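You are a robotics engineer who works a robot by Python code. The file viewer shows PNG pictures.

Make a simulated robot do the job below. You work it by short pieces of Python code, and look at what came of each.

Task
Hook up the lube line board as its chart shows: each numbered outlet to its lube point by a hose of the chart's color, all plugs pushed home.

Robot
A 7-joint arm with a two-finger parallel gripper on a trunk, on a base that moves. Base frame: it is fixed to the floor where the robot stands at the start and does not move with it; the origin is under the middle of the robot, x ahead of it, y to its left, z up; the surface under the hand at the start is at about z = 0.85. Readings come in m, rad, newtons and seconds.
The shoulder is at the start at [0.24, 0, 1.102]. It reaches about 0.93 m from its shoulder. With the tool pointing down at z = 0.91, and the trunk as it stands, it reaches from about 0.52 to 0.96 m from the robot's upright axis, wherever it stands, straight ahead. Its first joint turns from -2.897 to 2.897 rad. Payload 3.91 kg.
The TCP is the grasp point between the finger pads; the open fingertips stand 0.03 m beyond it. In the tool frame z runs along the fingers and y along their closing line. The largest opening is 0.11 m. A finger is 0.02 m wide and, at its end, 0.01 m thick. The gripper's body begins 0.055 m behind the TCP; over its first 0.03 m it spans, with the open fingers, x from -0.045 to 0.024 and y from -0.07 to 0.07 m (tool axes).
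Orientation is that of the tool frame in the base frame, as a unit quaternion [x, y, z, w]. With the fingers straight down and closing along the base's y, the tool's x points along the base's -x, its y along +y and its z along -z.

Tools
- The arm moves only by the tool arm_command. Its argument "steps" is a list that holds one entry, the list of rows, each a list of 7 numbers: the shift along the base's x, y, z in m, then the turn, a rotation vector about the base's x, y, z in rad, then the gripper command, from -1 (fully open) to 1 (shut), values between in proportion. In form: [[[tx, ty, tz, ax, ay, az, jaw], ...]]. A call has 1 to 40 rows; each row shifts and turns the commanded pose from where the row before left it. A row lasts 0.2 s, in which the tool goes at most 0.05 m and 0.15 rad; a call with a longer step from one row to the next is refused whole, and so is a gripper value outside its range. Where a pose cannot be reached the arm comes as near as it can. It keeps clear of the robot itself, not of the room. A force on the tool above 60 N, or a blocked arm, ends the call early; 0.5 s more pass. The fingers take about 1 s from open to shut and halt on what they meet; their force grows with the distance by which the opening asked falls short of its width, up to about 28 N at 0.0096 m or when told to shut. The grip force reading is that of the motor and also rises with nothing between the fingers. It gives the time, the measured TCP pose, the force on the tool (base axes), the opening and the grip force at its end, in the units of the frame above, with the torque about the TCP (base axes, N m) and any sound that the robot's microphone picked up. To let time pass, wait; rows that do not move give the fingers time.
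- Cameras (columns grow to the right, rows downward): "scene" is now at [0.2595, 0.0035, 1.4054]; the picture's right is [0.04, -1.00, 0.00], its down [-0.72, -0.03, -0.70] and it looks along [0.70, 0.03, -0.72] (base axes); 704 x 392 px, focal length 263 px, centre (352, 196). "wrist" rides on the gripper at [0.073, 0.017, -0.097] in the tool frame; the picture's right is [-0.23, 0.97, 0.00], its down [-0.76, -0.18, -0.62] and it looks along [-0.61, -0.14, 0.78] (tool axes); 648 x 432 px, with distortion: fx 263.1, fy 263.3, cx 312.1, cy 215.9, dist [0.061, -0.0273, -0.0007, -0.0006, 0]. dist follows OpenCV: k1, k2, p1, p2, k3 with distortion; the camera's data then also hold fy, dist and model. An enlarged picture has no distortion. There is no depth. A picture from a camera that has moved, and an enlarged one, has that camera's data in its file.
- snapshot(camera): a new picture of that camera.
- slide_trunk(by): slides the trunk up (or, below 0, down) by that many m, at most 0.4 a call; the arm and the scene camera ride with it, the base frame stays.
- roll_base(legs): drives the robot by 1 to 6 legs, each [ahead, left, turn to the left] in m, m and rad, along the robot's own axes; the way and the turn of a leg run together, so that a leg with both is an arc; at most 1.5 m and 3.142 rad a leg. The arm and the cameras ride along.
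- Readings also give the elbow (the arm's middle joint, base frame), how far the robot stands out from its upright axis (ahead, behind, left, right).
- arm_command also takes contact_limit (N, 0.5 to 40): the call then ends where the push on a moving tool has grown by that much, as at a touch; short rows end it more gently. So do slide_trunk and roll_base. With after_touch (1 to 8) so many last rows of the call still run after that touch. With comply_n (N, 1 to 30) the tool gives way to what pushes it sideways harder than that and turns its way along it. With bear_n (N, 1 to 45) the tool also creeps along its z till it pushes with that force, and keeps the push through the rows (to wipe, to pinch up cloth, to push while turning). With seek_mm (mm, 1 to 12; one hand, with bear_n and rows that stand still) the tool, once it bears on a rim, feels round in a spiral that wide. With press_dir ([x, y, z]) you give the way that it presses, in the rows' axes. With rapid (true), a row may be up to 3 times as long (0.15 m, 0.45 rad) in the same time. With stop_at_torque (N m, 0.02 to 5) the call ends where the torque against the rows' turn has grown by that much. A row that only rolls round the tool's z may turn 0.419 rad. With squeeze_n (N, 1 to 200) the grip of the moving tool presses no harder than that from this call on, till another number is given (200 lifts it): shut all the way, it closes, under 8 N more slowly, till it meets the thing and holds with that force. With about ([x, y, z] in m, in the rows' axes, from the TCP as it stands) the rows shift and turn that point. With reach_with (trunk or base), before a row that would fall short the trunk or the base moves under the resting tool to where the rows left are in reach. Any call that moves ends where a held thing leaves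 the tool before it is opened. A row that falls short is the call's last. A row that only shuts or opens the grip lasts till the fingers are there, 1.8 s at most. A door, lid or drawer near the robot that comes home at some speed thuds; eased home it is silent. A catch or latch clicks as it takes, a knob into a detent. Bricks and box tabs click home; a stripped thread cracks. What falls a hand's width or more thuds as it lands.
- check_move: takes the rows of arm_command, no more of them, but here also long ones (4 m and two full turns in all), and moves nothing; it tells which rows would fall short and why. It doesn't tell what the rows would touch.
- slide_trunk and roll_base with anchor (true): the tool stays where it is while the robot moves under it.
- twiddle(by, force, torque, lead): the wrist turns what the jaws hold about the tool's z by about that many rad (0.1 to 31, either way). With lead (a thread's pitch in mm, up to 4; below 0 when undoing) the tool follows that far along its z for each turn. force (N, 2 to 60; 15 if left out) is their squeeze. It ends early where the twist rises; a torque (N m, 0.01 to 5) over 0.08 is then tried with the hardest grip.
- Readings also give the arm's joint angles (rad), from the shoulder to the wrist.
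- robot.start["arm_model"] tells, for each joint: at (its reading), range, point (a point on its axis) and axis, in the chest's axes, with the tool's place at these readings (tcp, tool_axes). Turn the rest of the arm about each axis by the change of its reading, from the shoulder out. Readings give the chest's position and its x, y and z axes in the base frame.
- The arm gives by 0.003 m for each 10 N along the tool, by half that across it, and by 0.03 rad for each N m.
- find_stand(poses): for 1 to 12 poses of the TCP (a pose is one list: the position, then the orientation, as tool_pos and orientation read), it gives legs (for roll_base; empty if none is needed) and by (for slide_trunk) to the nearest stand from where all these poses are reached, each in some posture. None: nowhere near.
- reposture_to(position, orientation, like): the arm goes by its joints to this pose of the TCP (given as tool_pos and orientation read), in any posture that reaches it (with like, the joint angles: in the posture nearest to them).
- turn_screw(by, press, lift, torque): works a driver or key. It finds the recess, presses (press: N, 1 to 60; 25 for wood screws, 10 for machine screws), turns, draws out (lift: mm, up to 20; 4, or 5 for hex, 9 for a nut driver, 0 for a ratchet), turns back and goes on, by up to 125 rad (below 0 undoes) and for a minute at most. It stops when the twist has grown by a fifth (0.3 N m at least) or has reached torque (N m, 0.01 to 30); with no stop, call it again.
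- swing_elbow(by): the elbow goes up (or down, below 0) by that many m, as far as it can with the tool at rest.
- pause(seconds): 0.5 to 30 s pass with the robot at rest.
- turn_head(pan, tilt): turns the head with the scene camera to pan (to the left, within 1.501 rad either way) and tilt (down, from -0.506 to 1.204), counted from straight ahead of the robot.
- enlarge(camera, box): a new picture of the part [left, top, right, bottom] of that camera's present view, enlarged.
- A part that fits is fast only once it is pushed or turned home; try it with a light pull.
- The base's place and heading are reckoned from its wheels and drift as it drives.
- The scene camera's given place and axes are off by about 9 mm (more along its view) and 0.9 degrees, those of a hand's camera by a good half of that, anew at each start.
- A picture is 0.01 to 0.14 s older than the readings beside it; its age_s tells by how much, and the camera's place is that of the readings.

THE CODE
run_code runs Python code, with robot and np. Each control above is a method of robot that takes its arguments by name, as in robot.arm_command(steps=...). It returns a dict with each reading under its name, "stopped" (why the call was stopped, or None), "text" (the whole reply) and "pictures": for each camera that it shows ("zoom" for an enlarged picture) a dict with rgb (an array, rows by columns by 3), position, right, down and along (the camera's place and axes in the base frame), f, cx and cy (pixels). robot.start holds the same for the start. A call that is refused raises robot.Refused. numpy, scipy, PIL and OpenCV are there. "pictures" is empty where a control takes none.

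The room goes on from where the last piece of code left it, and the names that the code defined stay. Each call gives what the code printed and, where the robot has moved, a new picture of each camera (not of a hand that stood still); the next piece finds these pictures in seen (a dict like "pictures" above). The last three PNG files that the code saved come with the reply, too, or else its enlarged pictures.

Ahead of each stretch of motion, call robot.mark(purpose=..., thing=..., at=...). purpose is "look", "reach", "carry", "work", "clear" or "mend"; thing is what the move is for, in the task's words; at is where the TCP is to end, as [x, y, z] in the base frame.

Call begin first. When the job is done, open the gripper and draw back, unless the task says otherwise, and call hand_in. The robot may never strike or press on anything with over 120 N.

Request:
begin()

```text
The code runs in /workdir/runs/start0.
time: 0.0
tool_pos: [0.4795, 0.015, 1.2801]
orientation: [-0.001, 1.0, 0.0, -0.001]
contact_force: [-0.1, -0.5, -0.3]
moment: [-0.02, 0.01, 0.01]
width: 0.1099
grip_force: 0.0
joint angles: [1.232, 2.093, -0.661, 1.986, -0.628, 2.011, -1.902]
elbow: [0.3569, -0.2755, 1.3063]
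trunk travel left (down, up): [-0.617, 0.066]
robot x, y, heading: [-0.0049, -0.0005, -0.001]
stands out: [0.527, 0.34, 0.34, 0.34]
chest position: [0.1406, -0.001, 1.1023]
chest axes: [[1.0, 0.0, 0.0], [0.0, 1.0, 0.0], [0.0, 0.0, 1.0]]
head pan, tilt: [0.038, 0.799]
at 0 s; pictures: scene, wrist
```

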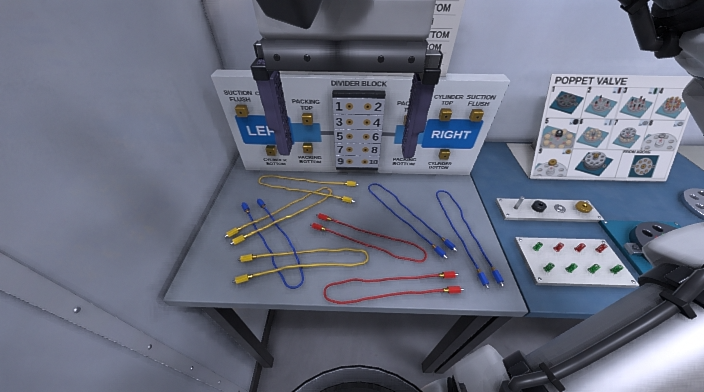

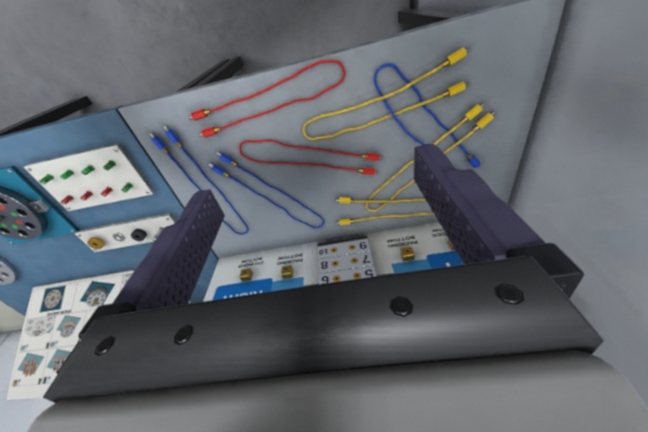

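```python
import json
print({k:v for k,v in robot.start.items() if k not in('pictures','text')})
for c,p in robot.start['pictures'].items():
    print(c,{k:v for k,v in p.items() if k!='rgb'})
from PIL import Image
def sv(rgb,name): Image.fromarray(rgb).save(name)
r=robot.enlarge(camera='scene',box=[200,0,520,180]); sv(r['pictures']['zoom']['rgb'],'a.png')
print({k:v for k,v in r['pictures']['zoom'].items() if k!='rgb'}, r['pictures']['zoom']['rgb'].shape)
r=robot.enlarge(camera='scene',box=[200,160,520,330]); sv(r['pictures']['zoom']['rgb'],'b.png')
```

```text
{'stopped': None, 'time': 0.0, 'tool_pos': [0.4795, 0.015, 1.2801], 'orientation': [-0.001, 1.0, 0.0, -0.001], 'contact_force': [-0.1, -0.5, -0.3], 'moment': [-0.02, 0.01, 0.01], 'width': 0.1099, 'grip_force': 0.0, 'joint angles': [1.232, 2.093, -0.661, 1.986, -0.628, 2.011, -1.902], 'elbow': [0.3569, -0.2755, 1.3063], 'trunk travel left (down, up)': [-0.617, 0.066], 'robot x, y, heading': [-0.0049, -0.0005, -0.001], 'stands out': [0.527, 0.34, 0.34, 0.34], 'chest position': [0.1406, -0.001, 1.1023], 'chest axes': [[1.0, 0.0, 0.0], [0.0, 1.0, 0.0], [0.0, 0.0, 1.0]], 'head pan, tilt': [0.038, 0.799], 'arm_model': {'at': [1.23255, 2.09248, -0.66113, 1.98584, -0.62884, 2.00992, -1.90241], 'range': [[-2.86234, 2.86234], [-1.15192, 2.16421], [-2.56563, 2.56563], [0.03491, 2.56563], [-2.86234, 2.86234], [-2.00713, 2.00713], [-3.00197, 3.00197]], 'point': [[0.1, 0.0, 0.1], [0.1, 0.0, 0.0], [0.1311, -0.0883, 0.0538], [0.2194, -0.2741, 0.2036], [0.269, -0.1938, 0.2784], [0.3411, 0.0157, 0.3825], [0.3411, 0.0157, 0.3125]], 'axis': [[0.0, 0.0, -1.0], [-0.9433, -0.3319, 0.0], [0.2878, -0.8178, 0.4984], [-0.8461, 0.0267, 0.5323], [0.2945, 0.8558, 0.4253], [-0.9456, 0.3255, -0.0001], [0.0001, 0.0001, -1.0]], 'slides': [False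, False, False, False, False, False, False], 'tcp': [0.3411, 0.0157, 0.1775], 'tool_axes': [[-1.0, -0.0002, -0.0001], [-0.0002, 1.0, 0.0001], [0.0001, 0.0001, -1.0]]}}
scene {'position': array([0.2595, 0.0035, 1.4054]), 'right': array([ 0.0391, -0.9992,  0.    ]), 'down': array([-0.7166, -0.0281, -0.697 ]), 'along': array([ 0.6964,  0.0273, -0.7171]), 'f': 262.7, 'cx': 352.0, 'cy': 196.0, 'age_s': 0.041}
wrist {'position': array([0.408 , 0.0319, 1.3754]), 'right': array([ 2.261e-01,  9.741e-01, -4.000e-04]), 'down': array([ 0.7617, -0.1765,  0.6234]), 'along': array([ 0.6071, -0.1412, -0.782 ]), 'f': 263.1, 'cx': 312.1, 'cy': 215.9, 'fy': 263.3, 'dist': array([ 0.061 , -0.0273, -0.0007, -0.0006,  0.    ]), 'model': 'radial', 'age_s': 0.037}
{'position': array([0.2595, 0.0035, 1.4054]), 'right': array([ 0.0391, -0.9992,  0.    ]), 'down': array([-0.7166, -0.0281, -0.697 ]), 'along': array([ 0.6964,  0.0273, -0.7171]), 'f': 572.2, 'cx': 334.6, 'cy': 426.8, 'age_s': 0.041} (392, 704, 3)
at 0 s; pictures: a.png, b.png
```

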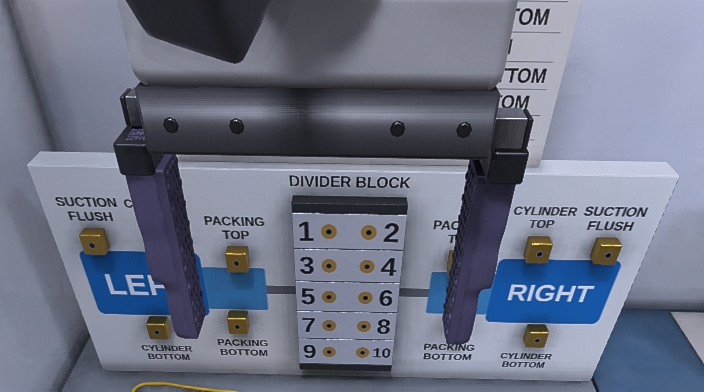

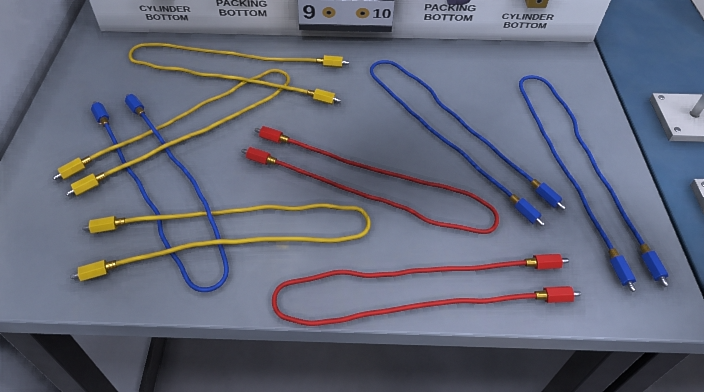

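```python
r=robot.enlarge(camera='scene',box=[420,235,520,305]); sv(r['pictures']['zoom']['rgb'],'a.png')
r=robot.enlarge(camera='scene',box=[300,80,420,180]); sv(r['pictures']['zoom']['rgb'],'b.png')
r=robot.enlarge(camera='wrist',box=[120,30,520,300]); sv(r['pictures']['zoom']['rgb'],'c.png')
print(robot.start['text'])
```

```text
time: 0.0
tool_pos: [0.4795, 0.015, 1.2801]
orientation: [-0.001, 1.0, 0.0, -0.001]
contact_force: [-0.1, -0.5, -0.3]
moment: [-0.02, 0.01, 0.01]
width: 0.1099
grip_force: 0.0
joint angles: [1.232, 2.093, -0.661, 1.986, -0.628, 2.011, -1.902]
elbow: [0.3569, -0.2755, 1.3063]
trunk travel left (down, up): [-0.617, 0.066]
robot x, y, heading: [-0.0049, -0.0005, -0.001]
stands out: [0.527, 0.34, 0.34, 0.34]
chest position: [0.1406, -0.001, 1.1023]
chest axes: [[1.0, 0.0, 0.0], [0.0, 1.0, 0.0], [0.0, 0.0, 1.0]]
head pan, tilt: [0.038, 0.799]
at 0 s; pictures: a.png, b.png, c.png
```

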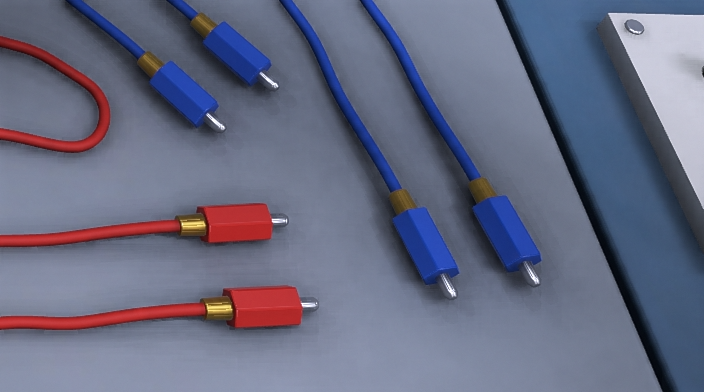

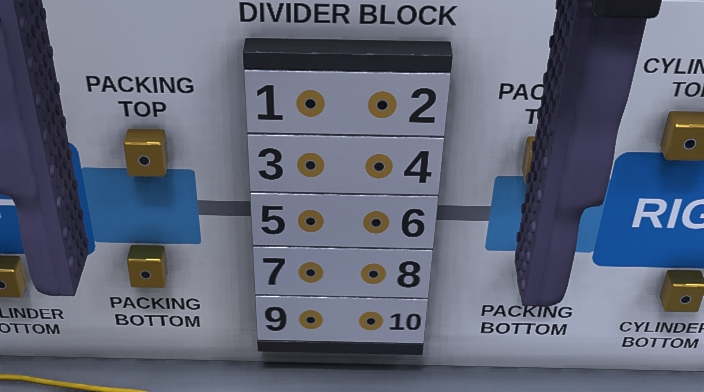

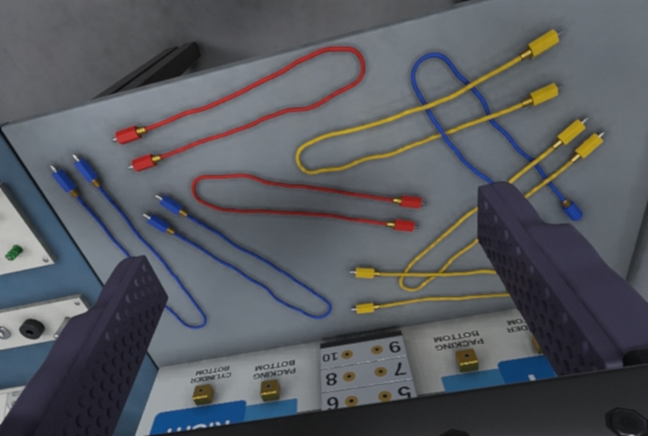

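```python
import cv2, pickle
from scipy.spatial.transform import Rotation as Rot
np.set_printoptions(precision=4,suppress=True,linewidth=160)
def camR(p): return np.array([p['right'],p['down'],p['along']]).T
def ray(p,u,v):
    if 'dist' in p and p.get('dist') is not None:
        K=np.array([[p['f'],0,p['cx']],[0,p['fy'],p['cy']],[0,0,1.]])
        x,y=cv2.undistortPoints(np.array([[[u,v]]],float),K,np.array(p['dist'],float))[0,0]
    else:
        x,y=(u-p['cx'])/p['f'],(v-p['cy'])/p.get('fy',p['f'])
    d=camR(p)@np.array([x,y,1.]); return np.array(p['position']),d/np.linalg.norm(d)
def onz(p,u,v,z):
    o,d=ray(p,u,v); return o+d*(z-o[2])/d[2]
def onx(p,u,v,x):
    o,d=ray(p,u,v); return o+d*(x-o[0])/d[0]
def tri(rays):
    A=np.zeros((3,3));b=np.zeros(3)
    for o,d in rays:
        M=np.eye(3)-np.outer(d,d);A+=M;b+=M@o
    X=np.linalg.solve(A,b)
    return X,[float(np.linalg.norm(np.cross(X-o,d))) for o,d in rays]
Z={}
def zoom(cam,box,name=None,file=None):
    p=robot.enlarge(camera=cam,box=[int(b) for b in box])['pictures']['zoom']
    if name: Z[name]=p
    if file: sv(p['rgb'],file)
    return p
S0=robot.start['pictures']['scene'];W0=robot.start['pictures']['wrist']
zoom('scene',[215,165,375,295],'s0L','a.png')
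zoom('scene',[300,170,515,310],'s0R','b.png')
zoom('wrist',[290,35,510,235],'w0L','c.png')
for k in Z: print(k,Z[k]['rgb'].shape,{a:b for a,b in Z[k].items() if a!='rgb'})
# store sharp tiles of both views for later
T0=[]
for x in range(200,520,100):
    for y in range(60,320,55):
        T0.append(zoom('scene',[x,y,x+117,y+65]))
TW0=[]
for x in range(130,500,90):
    for y in range(30,300,60):
        TW0.append(zoom('wrist',[x,y,x+108,y+72]))
```

```text
s0L (392, 704, 3) {'position': array([0.2595, 0.0035, 1.4054]), 'right': array([ 0.0391, -0.9992,  0.    ]), 'down': array([-0.7166, -0.0281, -0.697 ]), 'along': array([ 0.6964,  0.0273, -0.7171]), 'f': 792.2, 'cx': 523.9, 'cy': 93.5, 'age_s': 0.041}
s0R (392, 704, 3) {'position': array([0.2595, 0.0035, 1.4054]), 'right': array([ 0.0391, -0.9992,  0.    ]), 'down': array([-0.7166, -0.0281, -0.697 ]), 'along': array([ 0.6964,  0.0273, -0.7171]), 'f': 735.6, 'cx': 196.6, 'cy': 72.8, 'age_s': 0.041}
w0L (436, 648, 3) {'position': array([0.408 , 0.0319, 1.3754]), 'right': array([ 0.2261,  0.9741, -0.0004]), 'down': array([ 0.7617, -0.1765,  0.6234]), 'along': array([ 0.6071, -0.1412, -0.782 ]), 'f': 586.7, 'cx': 133.0, 'cy': 393.7, 'age_s': 0.037}
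at 0 s; pictures: a.png, b.png, c.png
```

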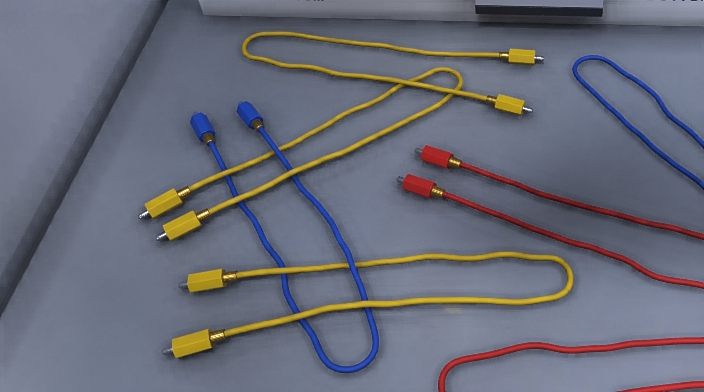

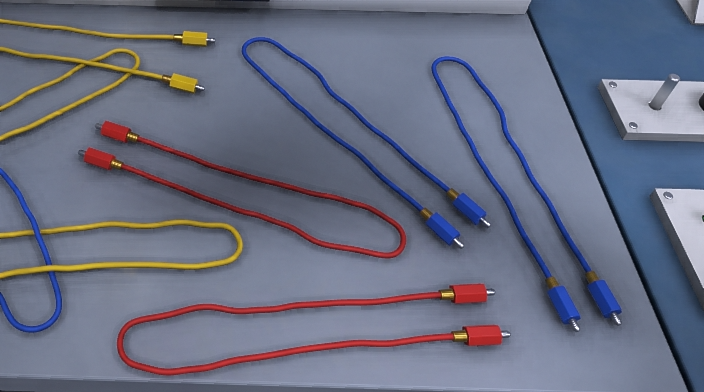

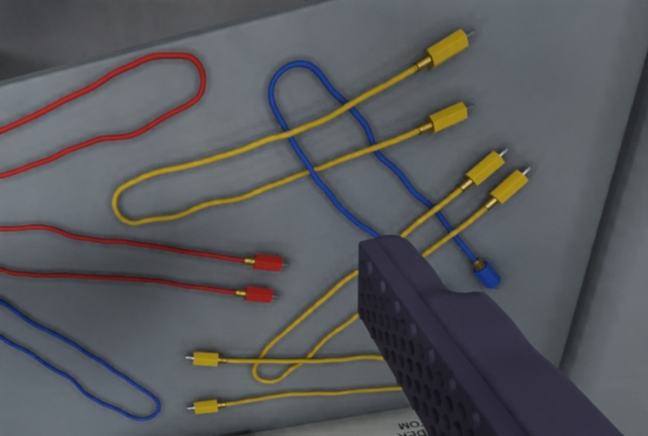

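```python
L=Z['s0L'];Rr=Z['s0R'];WL=Z['w0L']
for n,(a,b) in {'Y1a':((521,56),(205,407)),'Y1b':((510,104),(206,359)),'Y2a':((163,203),(510,186)),'Y2b':((182,226),(486,168)),'Y3a':((205,281),(449,117)),'Y3b':((191,344),(447,47)),'B1a':((202,126),(487,275)),'R1a':((435,156),(259,294)),'R1b':((418,186),(268,262))}.items():
    X,e=tri([ray(L,*a),ray(WL,*b)]); print(n,X,np.round(e,4),onz(L,*a,0.857),onz(WL,*b,0.857))
for n,a in {'B2a':(470,208),'B2b':(444,229),'B3a':(563,302),'B3b':(604,299),'R2a':(470,294),'R2b':(484,336)}.items():
    print(n,onz(Rr,*a,0.857))
print(onz(S0,245,169,0.85),onz(S0,470,175,0.85),onz(S0,166,301,0.85),onz(S0,527,313,0.85))
def Rtool(yaw,tilt):
    # tool leaning: fingers point down and toward heading yaw, by tilt from the vertical
    R0=np.array([[-1,0,0],[0,1,0],[0,0,-1.]])
    return Rot.from_euler('z',yaw).as_matrix()@Rot.from_euler('y',-tilt).as_matrix()@R0
print(Rtool(0,np.radians(40)))
```

```text
Y1a [0.8223 0.0219 0.8826] [0.0072 0.0072] [0.8448 0.0294 0.857 ] [0.8482 0.0146 0.857 ]
Y1b [0.7735 0.0313 0.8646] [0.0058 0.0058] [0.7776 0.0371 0.857 ] [0.7816 0.0258 0.857 ]
Y2a [0.6748 0.3405 0.8215] [0.0057 0.0057] [0.6502 0.3262 0.857 ] [0.6575 0.3147 0.857 ]
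Y2b [0.6537 0.3176 0.8175] [0.0053 0.0053] [0.6277 0.302  0.857 ] [0.6363 0.292  0.857 ]
Y3a [0.5982 0.2781 0.8206] [0.0053 0.0053] [0.5772 0.2664 0.857 ] [0.5861 0.2567 0.857 ]
Y3b [0.5407 0.2697 0.8239] [0.0052 0.0052] [0.5247 0.2599 0.857 ] [0.5332 0.2502 0.857 ]
B1a [0.7651 0.3317 0.8255] [0.0071 0.0071] [0.7383 0.3213 0.857 ] [0.7444 0.3071 0.857 ]
R1a [0.7139 0.0952 0.8558] [0.0063 0.0063] [0.7109 0.101  0.857 ] [0.7152 0.0891 0.857 ]
R1b [0.6862 0.108  0.8467] [0.006 0.006] [0.6767 0.1117 0.857 ] [0.6825 0.1008 0.857 ]
B2a [ 0.6353 -0.2231  0.857 ]
B2b [ 0.6128 -0.196   0.857 ]
B3a [ 0.5486 -0.2778  0.857 ]
B3b [ 0.5525 -0.3113  0.857 ]
R2a [ 0.5527 -0.2051  0.857 ]
R2b [ 0.5178 -0.2082  0.857 ]
[0.9084 0.3797 0.85  ] [ 0.9072 -0.3486  0.85  ] [0.4727 0.4071 0.85  ] [ 0.4775 -0.3483  0.85  ]
[[-0.766   0.      0.6428]
 [ 0.      1.      0.    ]
 [-0.6428  0.     -0.766 ]]
at 0 s; pictures: none, as the robot has not moved
```

```python
from scipy.spatial.transform import Slerp
ST={'last':robot.start}
LOG=[]
def pose(r=None):
    r=r or ST['last']
    return np.array(r['tool_pos'],float),Rot.from_quat(r['orientation']).as_matrix()
def rows_path(p0,R0,wps,j0,vmax=0.04,wmax=0.12):
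    """wps: list of (p,R,jaw). straight pieces, evenly stepped"""
    rows=[];p,R,j=np.array(p0,float),R0,j0
    for (p1,R1,j1) in wps:
        p1=np.array(p1,float)
        rv=Rot.from_matrix(R1@R.T).as_rotvec()
        n=max(1,int(np.ceil(max(np.linalg.norm(p1-p)/vmax,np.linalg.norm(rv)/wmax)-1e-9)))
        for i in range(n):
            rows.append([*((p1-p)/n),*(rv/n),float(j+(j1-j)*(i+1)/n)])
        p,R,j=p1,R1,j1
    return [[float(x) for x in r] for r in rows]
def show(r):
    ks=['stopped','time','tool_pos','orientation','contact_force','moment','width','grip_force','joint angles','elbow']
    print({k:r.get(k) for k in ks})
    extra=[k for k in r if k not in ks+['text','pictures','trunk travel left (down, up)','robot x, y, heading','stands out','chest position','chest axes','head pan, tilt']]
    if extra: print({k:r[k] for k in extra})
def arm(rows,**kw):
    r=robot.arm_command(steps=[rows],**kw); ST['last']=r; ST['jaw']=rows[-1][6]; LOG.append(r); return r
ST['jaw']=-1
p0,R0=pose()
tgt=[0.56,-0.19,1.05];Rt=Rtool(0,np.radians(30))
rows=rows_path(p0,R0,[(tgt,Rt,-1)],-1)
c=robot.check_move(steps=[rows]);print(len(rows),c['text'])
```

```text
8 every row is in reach
at 0 s; pictures: scene, wrist
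```

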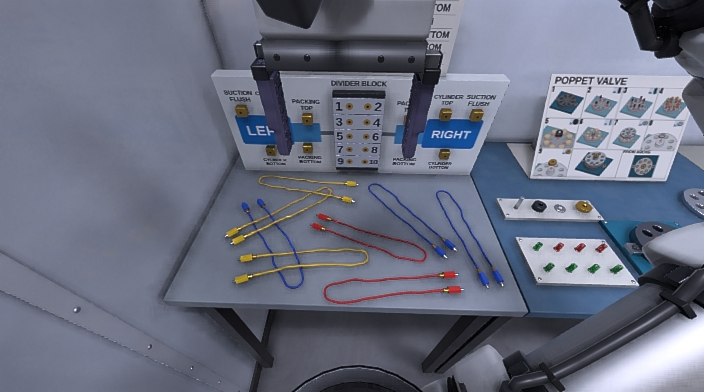

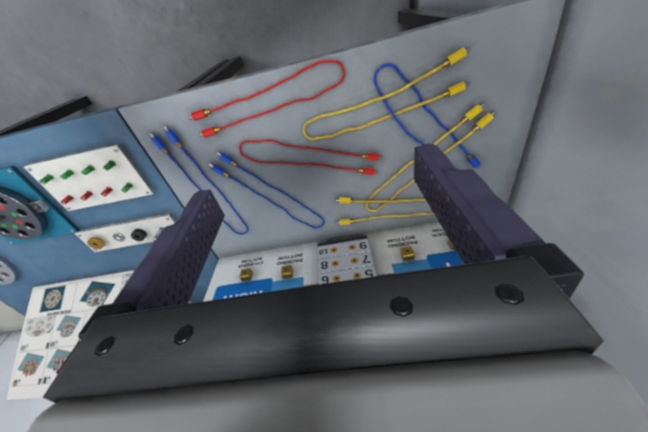

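```python
robot.mark(purpose='look',thing='the chart and the lube line board',at=tgt)
r=arm(rows);show(r)
r=robot.turn_head(pan=0.03,tilt=0.55);ST['last']=r;show(r)
S1=robot.snapshot(camera='scene')['pictures']['scene'];W1=robot.snapshot(camera='wrist')['pictures']['wrist'];r1=r
zoom('scene',[240,0,500,160],'chart','a.png')
```

```text
{'stopped': None, 'time': 2.1, 'tool_pos': [0.5629, -0.1887, 1.0478], 'orientation': [-0.001, 0.966, -0.001, 0.26], 'contact_force': [0.0, 0.4, -0.2], 'moment': [0.04, -0.02, 0.02], 'width': 0.1099, 'grip_force': 0.0, 'joint angles': [1.855, 1.485, -1.101, 2.436, -1.553, 1.497, -2.569], 'elbow': [0.1669, -0.3538, 1.0827]}
{"joints allow a turn about the tool's z of": [5.585, -0.349]}
{'stopped': None, 'time': 3.3, 'tool_pos': [0.5631, -0.1889, 1.0474], 'orientation': [0.0, 0.966, -0.003, 0.258], 'contact_force': [-0.4, -0.3, 0.6], 'moment': [0.01, -0.03, -0.03], 'width': 0.1099, 'grip_force': 0.0, 'joint angles': [1.854, 1.487, -1.103, 2.436, -1.555, 1.499, -2.567], 'elbow': [0.167, -0.3562, 1.0862]}
at 3 s; pictures: scene, wrist, a.png
```

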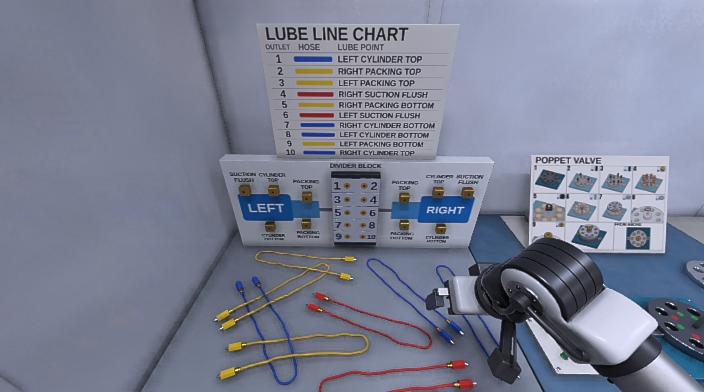

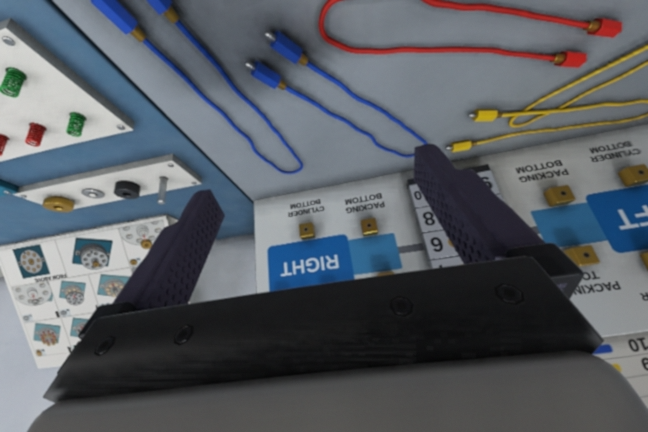

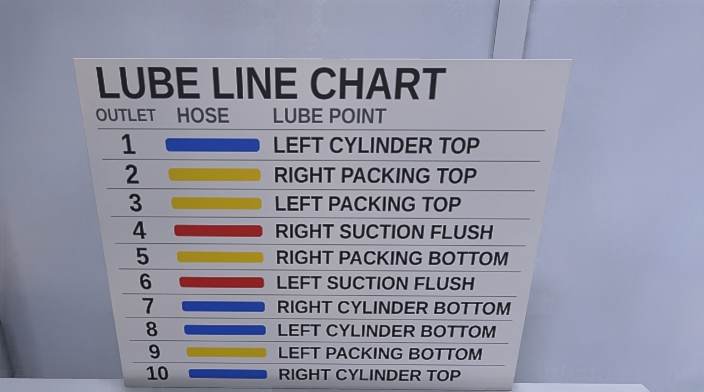

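```python
zoom('scene',[265,50,445,162],'chart2','a.png')
zoom('scene',[210,150,500,260],'board','b.png')
zoom('scene',[140,230,480,392],'tab','c.png')
```

```text
at 3 s; pictures: a.png, b.png, c.png
```

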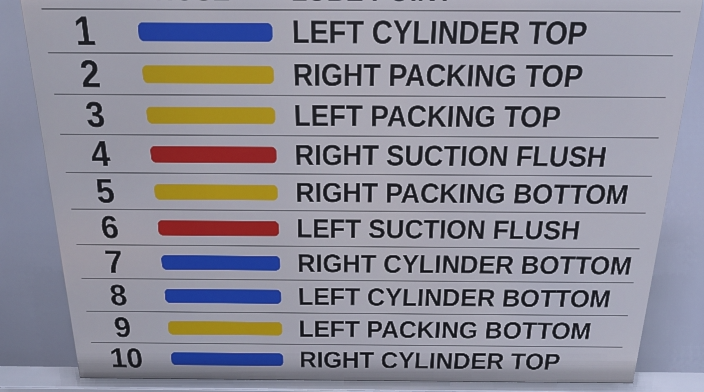

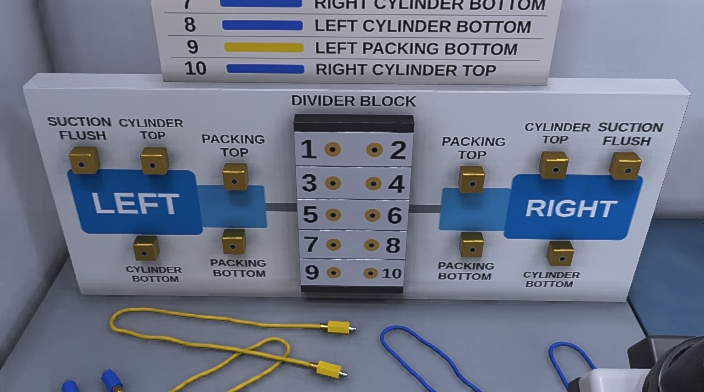

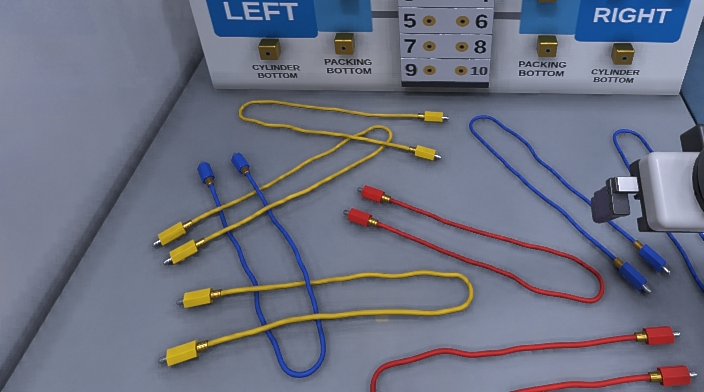

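```python
sv(cv2.resize(S0['rgb'],None,fx=2,fy=2,interpolation=cv2.INTER_CUBIC),'a.png')
sv(cv2.resize(W0['rgb'],None,fx=2,fy=2,interpolation=cv2.INTER_CUBIC),'b.png')
zoom('scene',[450,130,704,392],None,'c.png')
T1=[]
for x in range(200,520,100):
    for y in range(140,340,55):
        T1.append(zoom('scene',[x,y,x+117,y+65]))
TW1=[]
for x in range(60,560,90):
    for y in range(0,300,60):
        TW1.append(zoom('wrist',[x,y,x+108,y+72]))
```

```text
at 3 s; pictures: a.png, b.png, c.png
```

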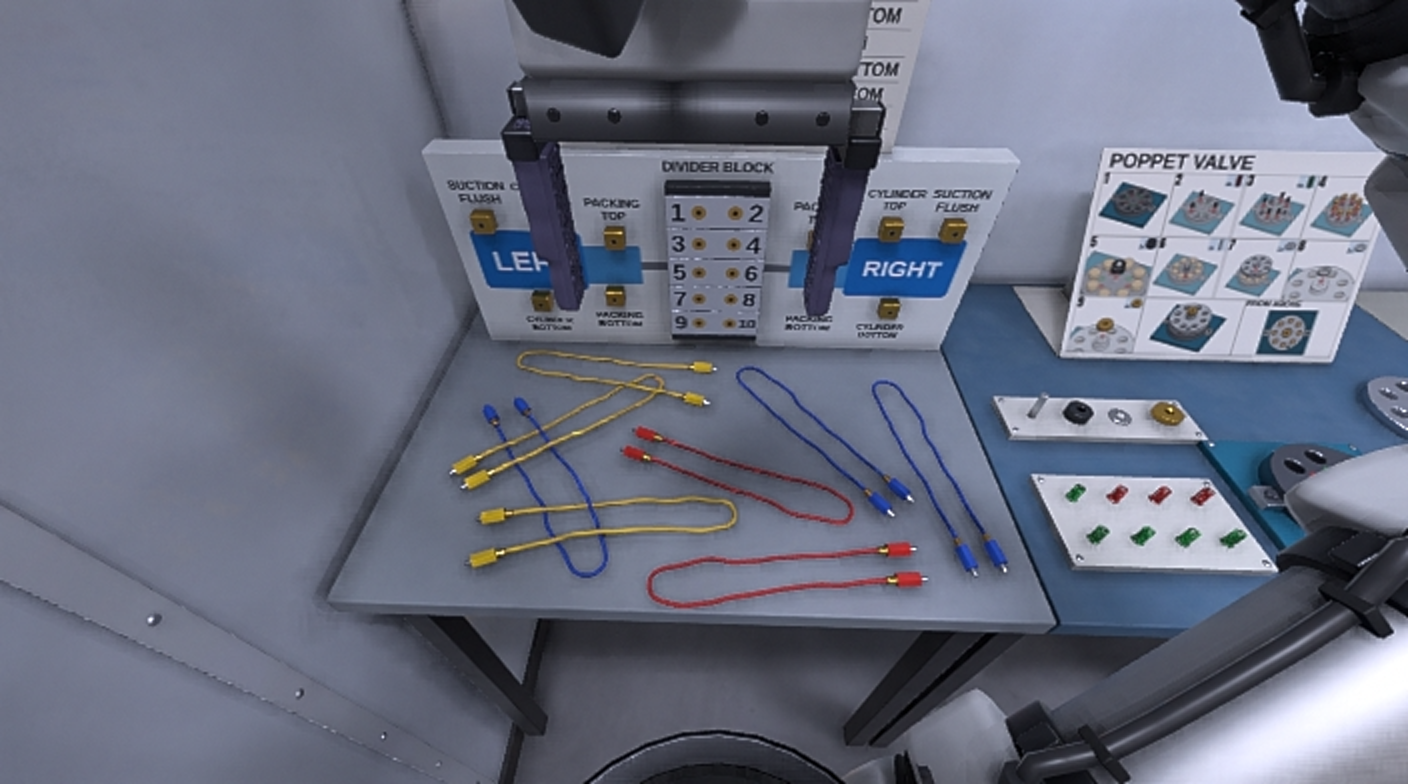

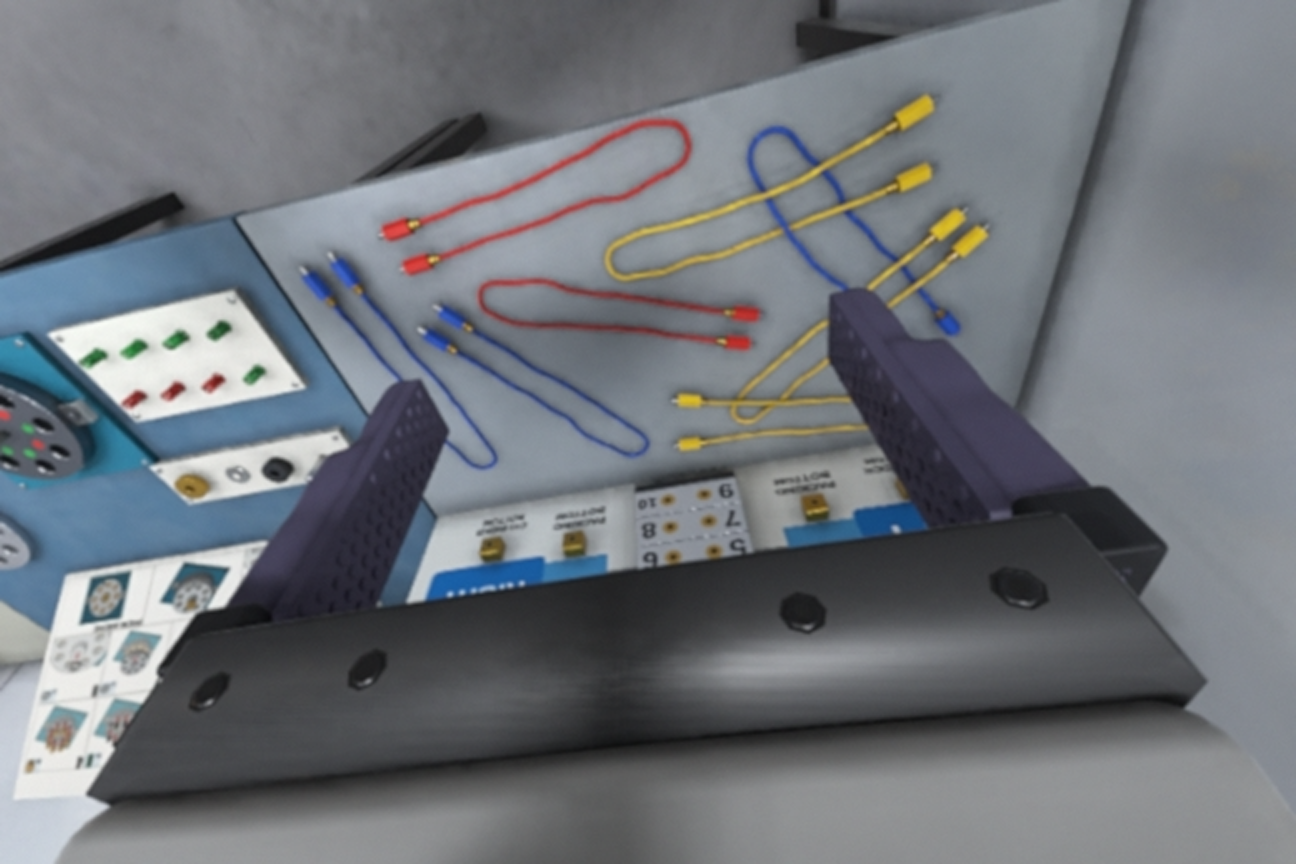

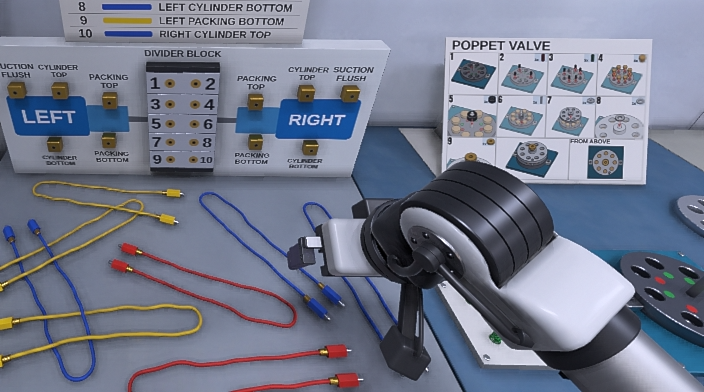

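```python
robot.mark(purpose='look',thing='the two missing hoses (one blue, one yellow)',at=tgt)
r=robot.turn_head(pan=-1.45,tilt=0.45);ST['last']=r
S2=robot.snapshot(camera='scene')['pictures']['scene']
sv(cv2.resize(S2['rgb'],None,fx=2,fy=2,interpolation=cv2.INTER_CUBIC),'a.png')
```

```text
at 5 s; pictures: scene, wrist, a.png
```

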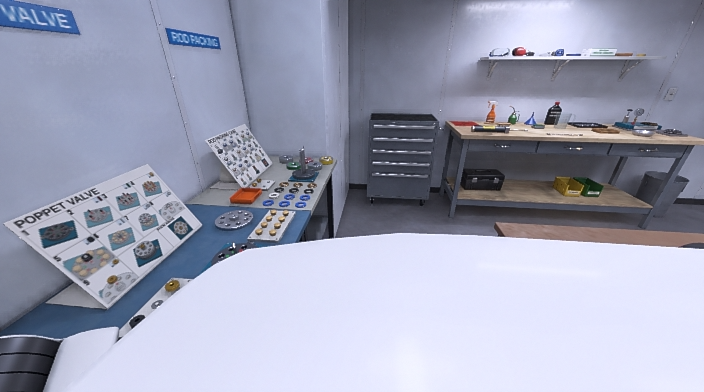

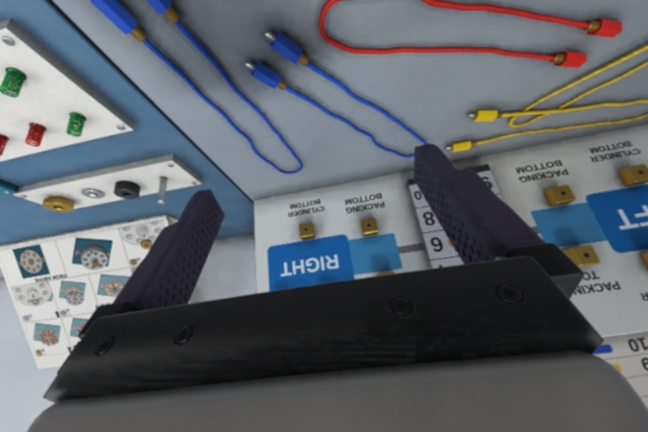

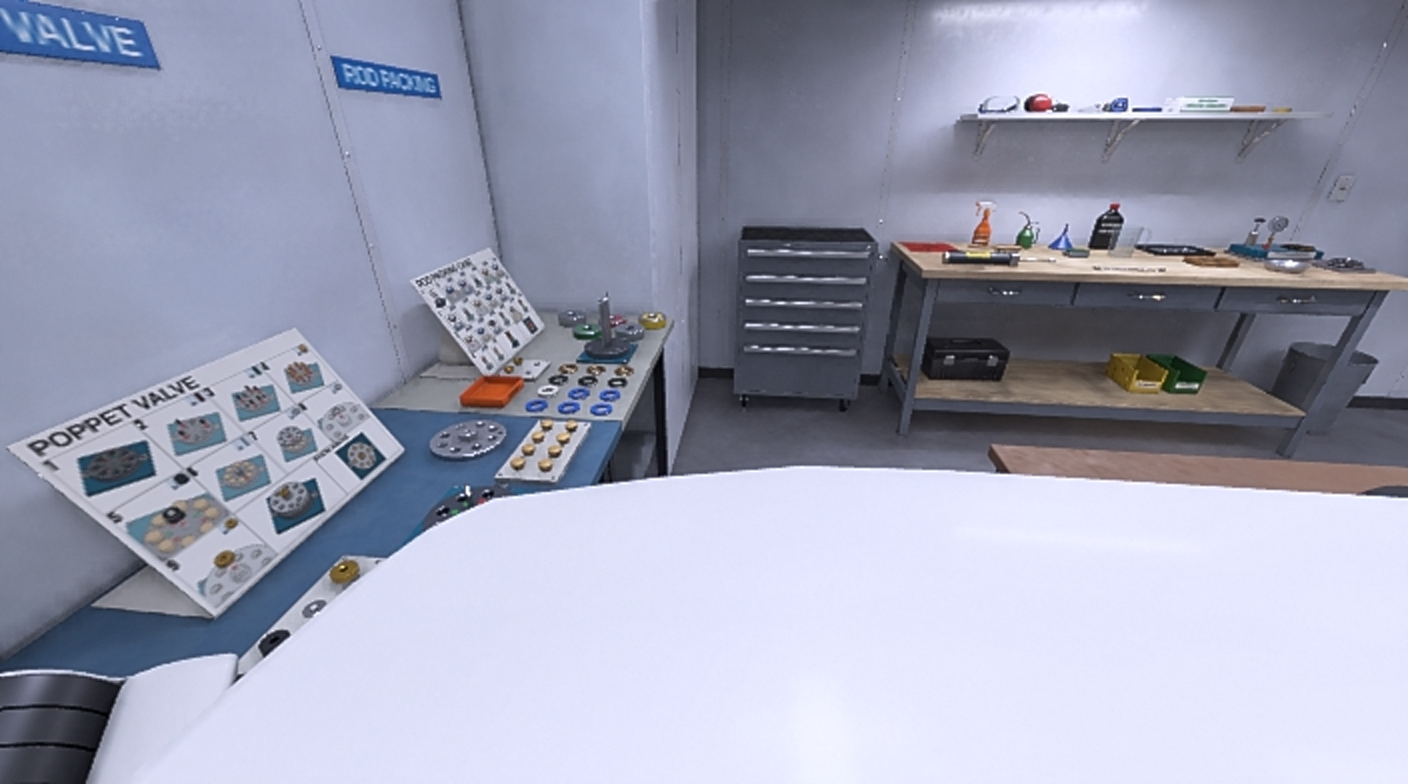

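```python
zoom('scene',[440,90,704,160],None,'a.png')
zoom('scene',[440,150,704,260],None,'b.png')
zoom('scene',[170,120,350,250],None,'c.png')
print({k:v for k,v in S2.items() if k!='rgb'})
print(onz(S2,495,223,0.85),onz(S2,495,223,0.75),onz(S2,700,235,0.85))
```

```text
{'position': array([ 0.1823, -0.1027,  1.4386]), 'right': array([-0.9929, -0.1185,  0.    ]), 'down': array([-0.0518,  0.4336, -0.8996]), 'along': array([ 0.1066, -0.8933, -0.4367]), 'f': 262.7, 'cx': 352.0, 'cy': 196.0, 'age_s': 0.046}
[-0.3062 -1.1185  0.85  ] [-0.3892 -1.2911  0.75  ] [-1.0732 -1.1203  0.85  ]
at 5 s; pictures: a.png, b.png, c.png
```

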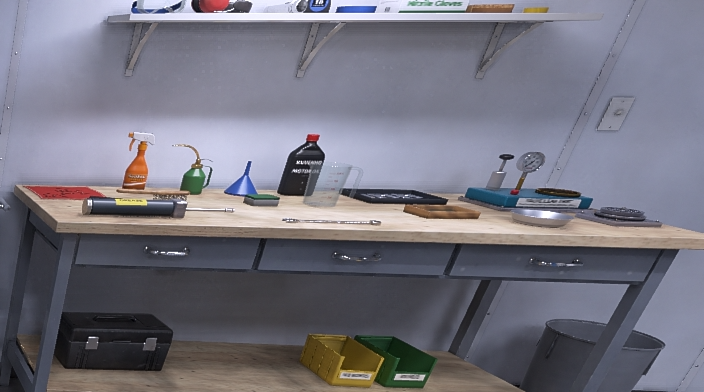

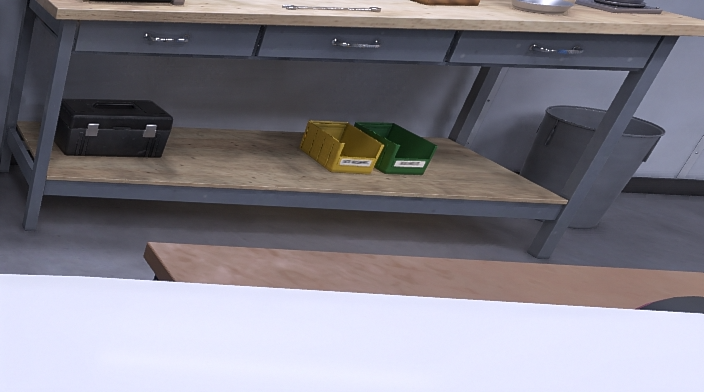

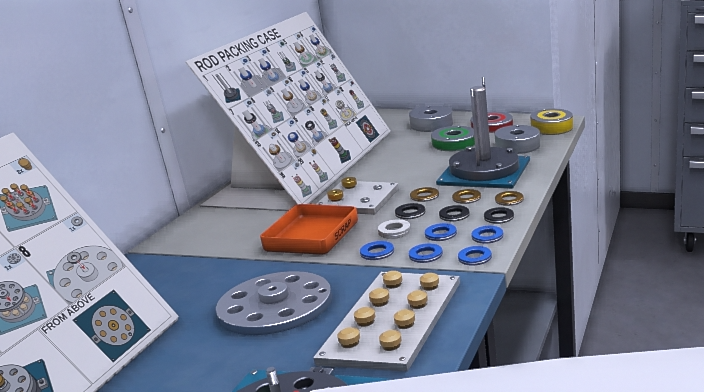

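```python
r=robot.turn_head(pan=1.45,tilt=0.45);ST['last']=r
S3=robot.snapshot(camera='scene')['pictures']['scene']
sv(cv2.resize(S3['rgb'],None,fx=2,fy=2,interpolation=cv2.INTER_CUBIC),'a.png')
for i,p in enumerate(T0):
    pass
sv(T0[1*5+3]['rgb'],'b.png')
```

```text
at 8 s; pictures: scene, wrist, a.png, b.png
```

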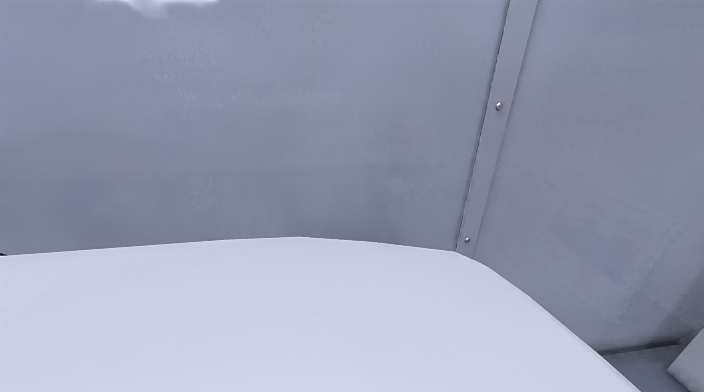

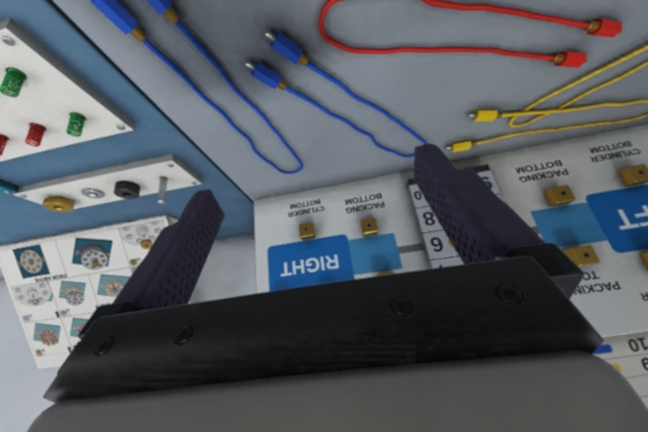

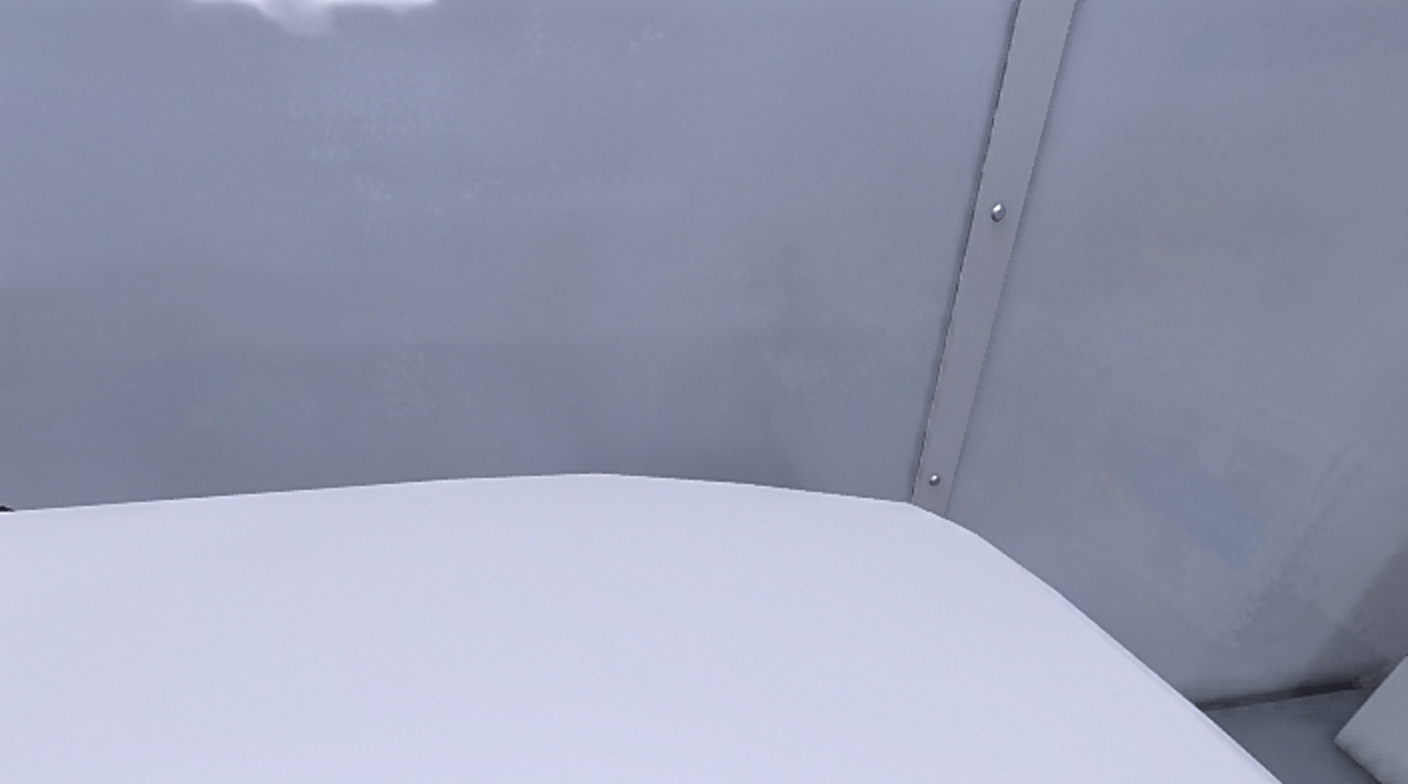

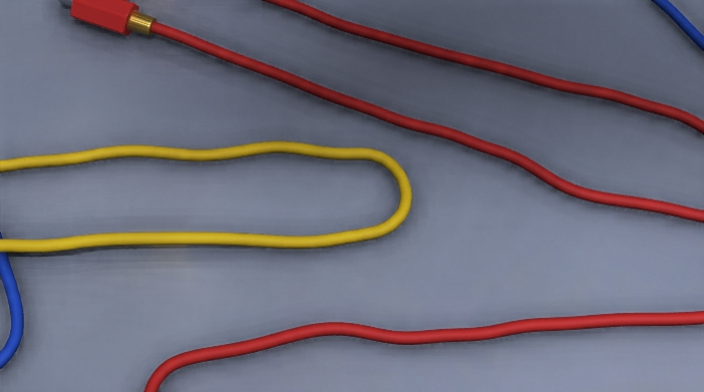

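```python
r=robot.turn_head(pan=-0.7,tilt=0.6);ST['last']=r
S4=robot.snapshot(camera='scene')['pictures']['scene']
sv(cv2.resize(S4['rgb'],None,fx=2,fy=2,interpolation=cv2.INTER_CUBIC),'a.png')
print(r['stands out'])
```

```text
[0.586, 0.34, 0.34, 0.422]
at 11 s; pictures: scene, wrist, a.png
```

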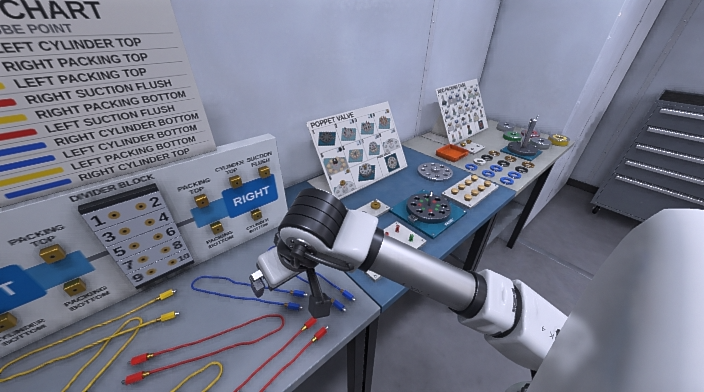

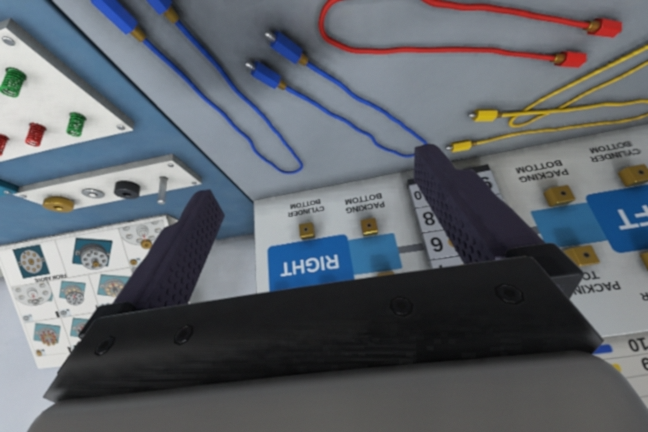

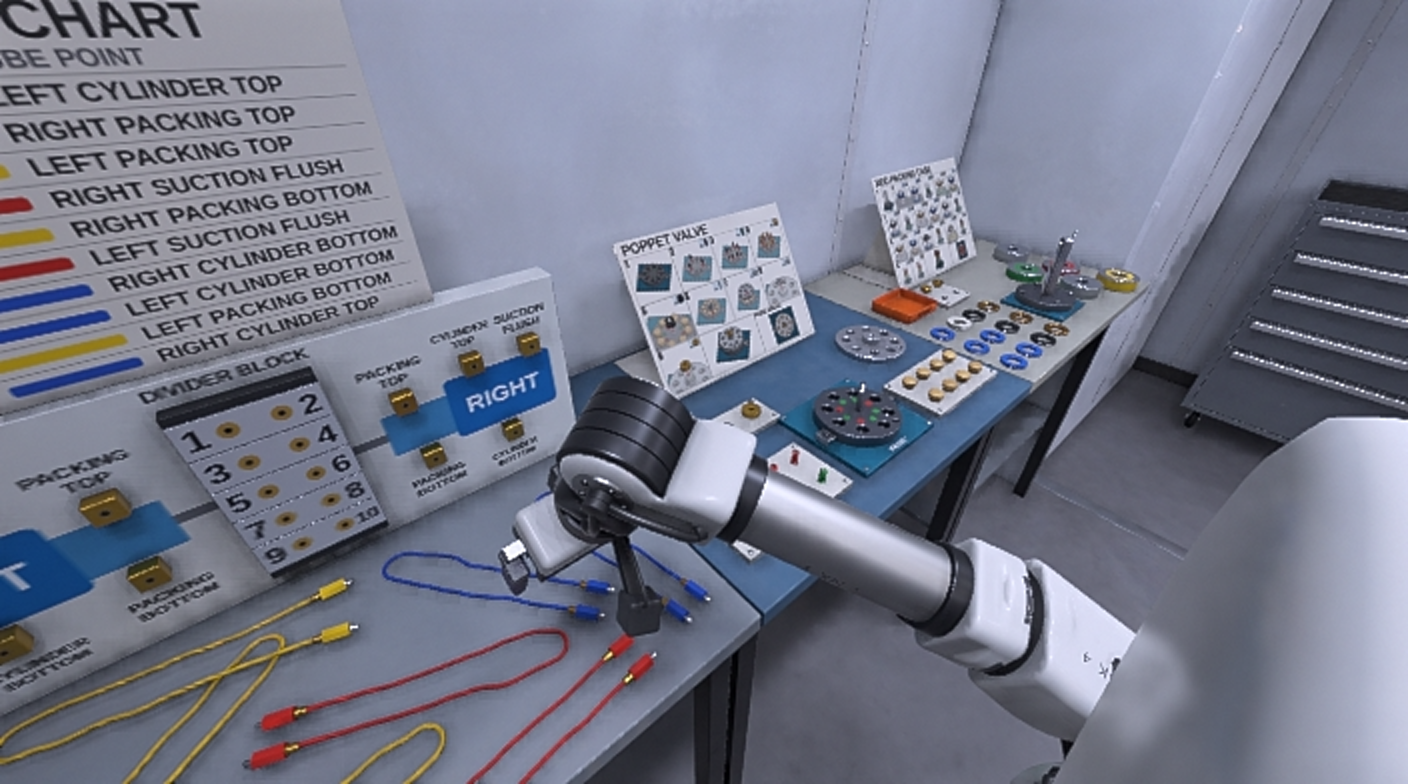

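```python
T4=[zoom('scene',[x,y,x+117,y+65]) for x in range(0,300,100) for y in range(150,340,55)]
robot.mark(purpose='look',thing='the two missing hoses (one blue, one yellow)',at=[-0.03,-0.6,1.05])
r=robot.roll_base(legs=[[0,0,-1.3]]);ST['last']=r;print(r['text'])
S5=robot.snapshot(camera='scene')['pictures']['scene']
sv(cv2.resize(S5['rgb'],None,fx=2,fy=2,interpolation=cv2.INTER_CUBIC),'a.png')
```

```text
time: 14.4
tool_pos: [-0.0419, -0.5917, 1.0474]
orientation: [0.59, 0.765, -0.159, 0.203]
contact_force: [0.1, 0.3, 0.4]
moment: [-0.01, -0.01, -0.02]
width: 0.1099
grip_force: 0.0
joint angles: [1.854, 1.487, -1.103, 2.436, -1.555, 1.499, -2.567]
elbow: [-0.2993, -0.2539, 1.0886]
trunk travel left (down, up): [-0.616, 0.066]
robot x, y, heading: [-0.0021, -0.0004, -1.319]
stands out: [0.586, 0.34, 0.34, 0.422]
chest position: [0.0356, -0.1353, 1.1023]
chest axes: [[0.2517, -0.9678, 0.0], [0.9678, 0.2517, -0.0001], [0.0001, 0.0, 1.0]]
head pan, tilt: [-0.698, 0.599]
at 14 s; pictures: scene, wrist, a.png
```

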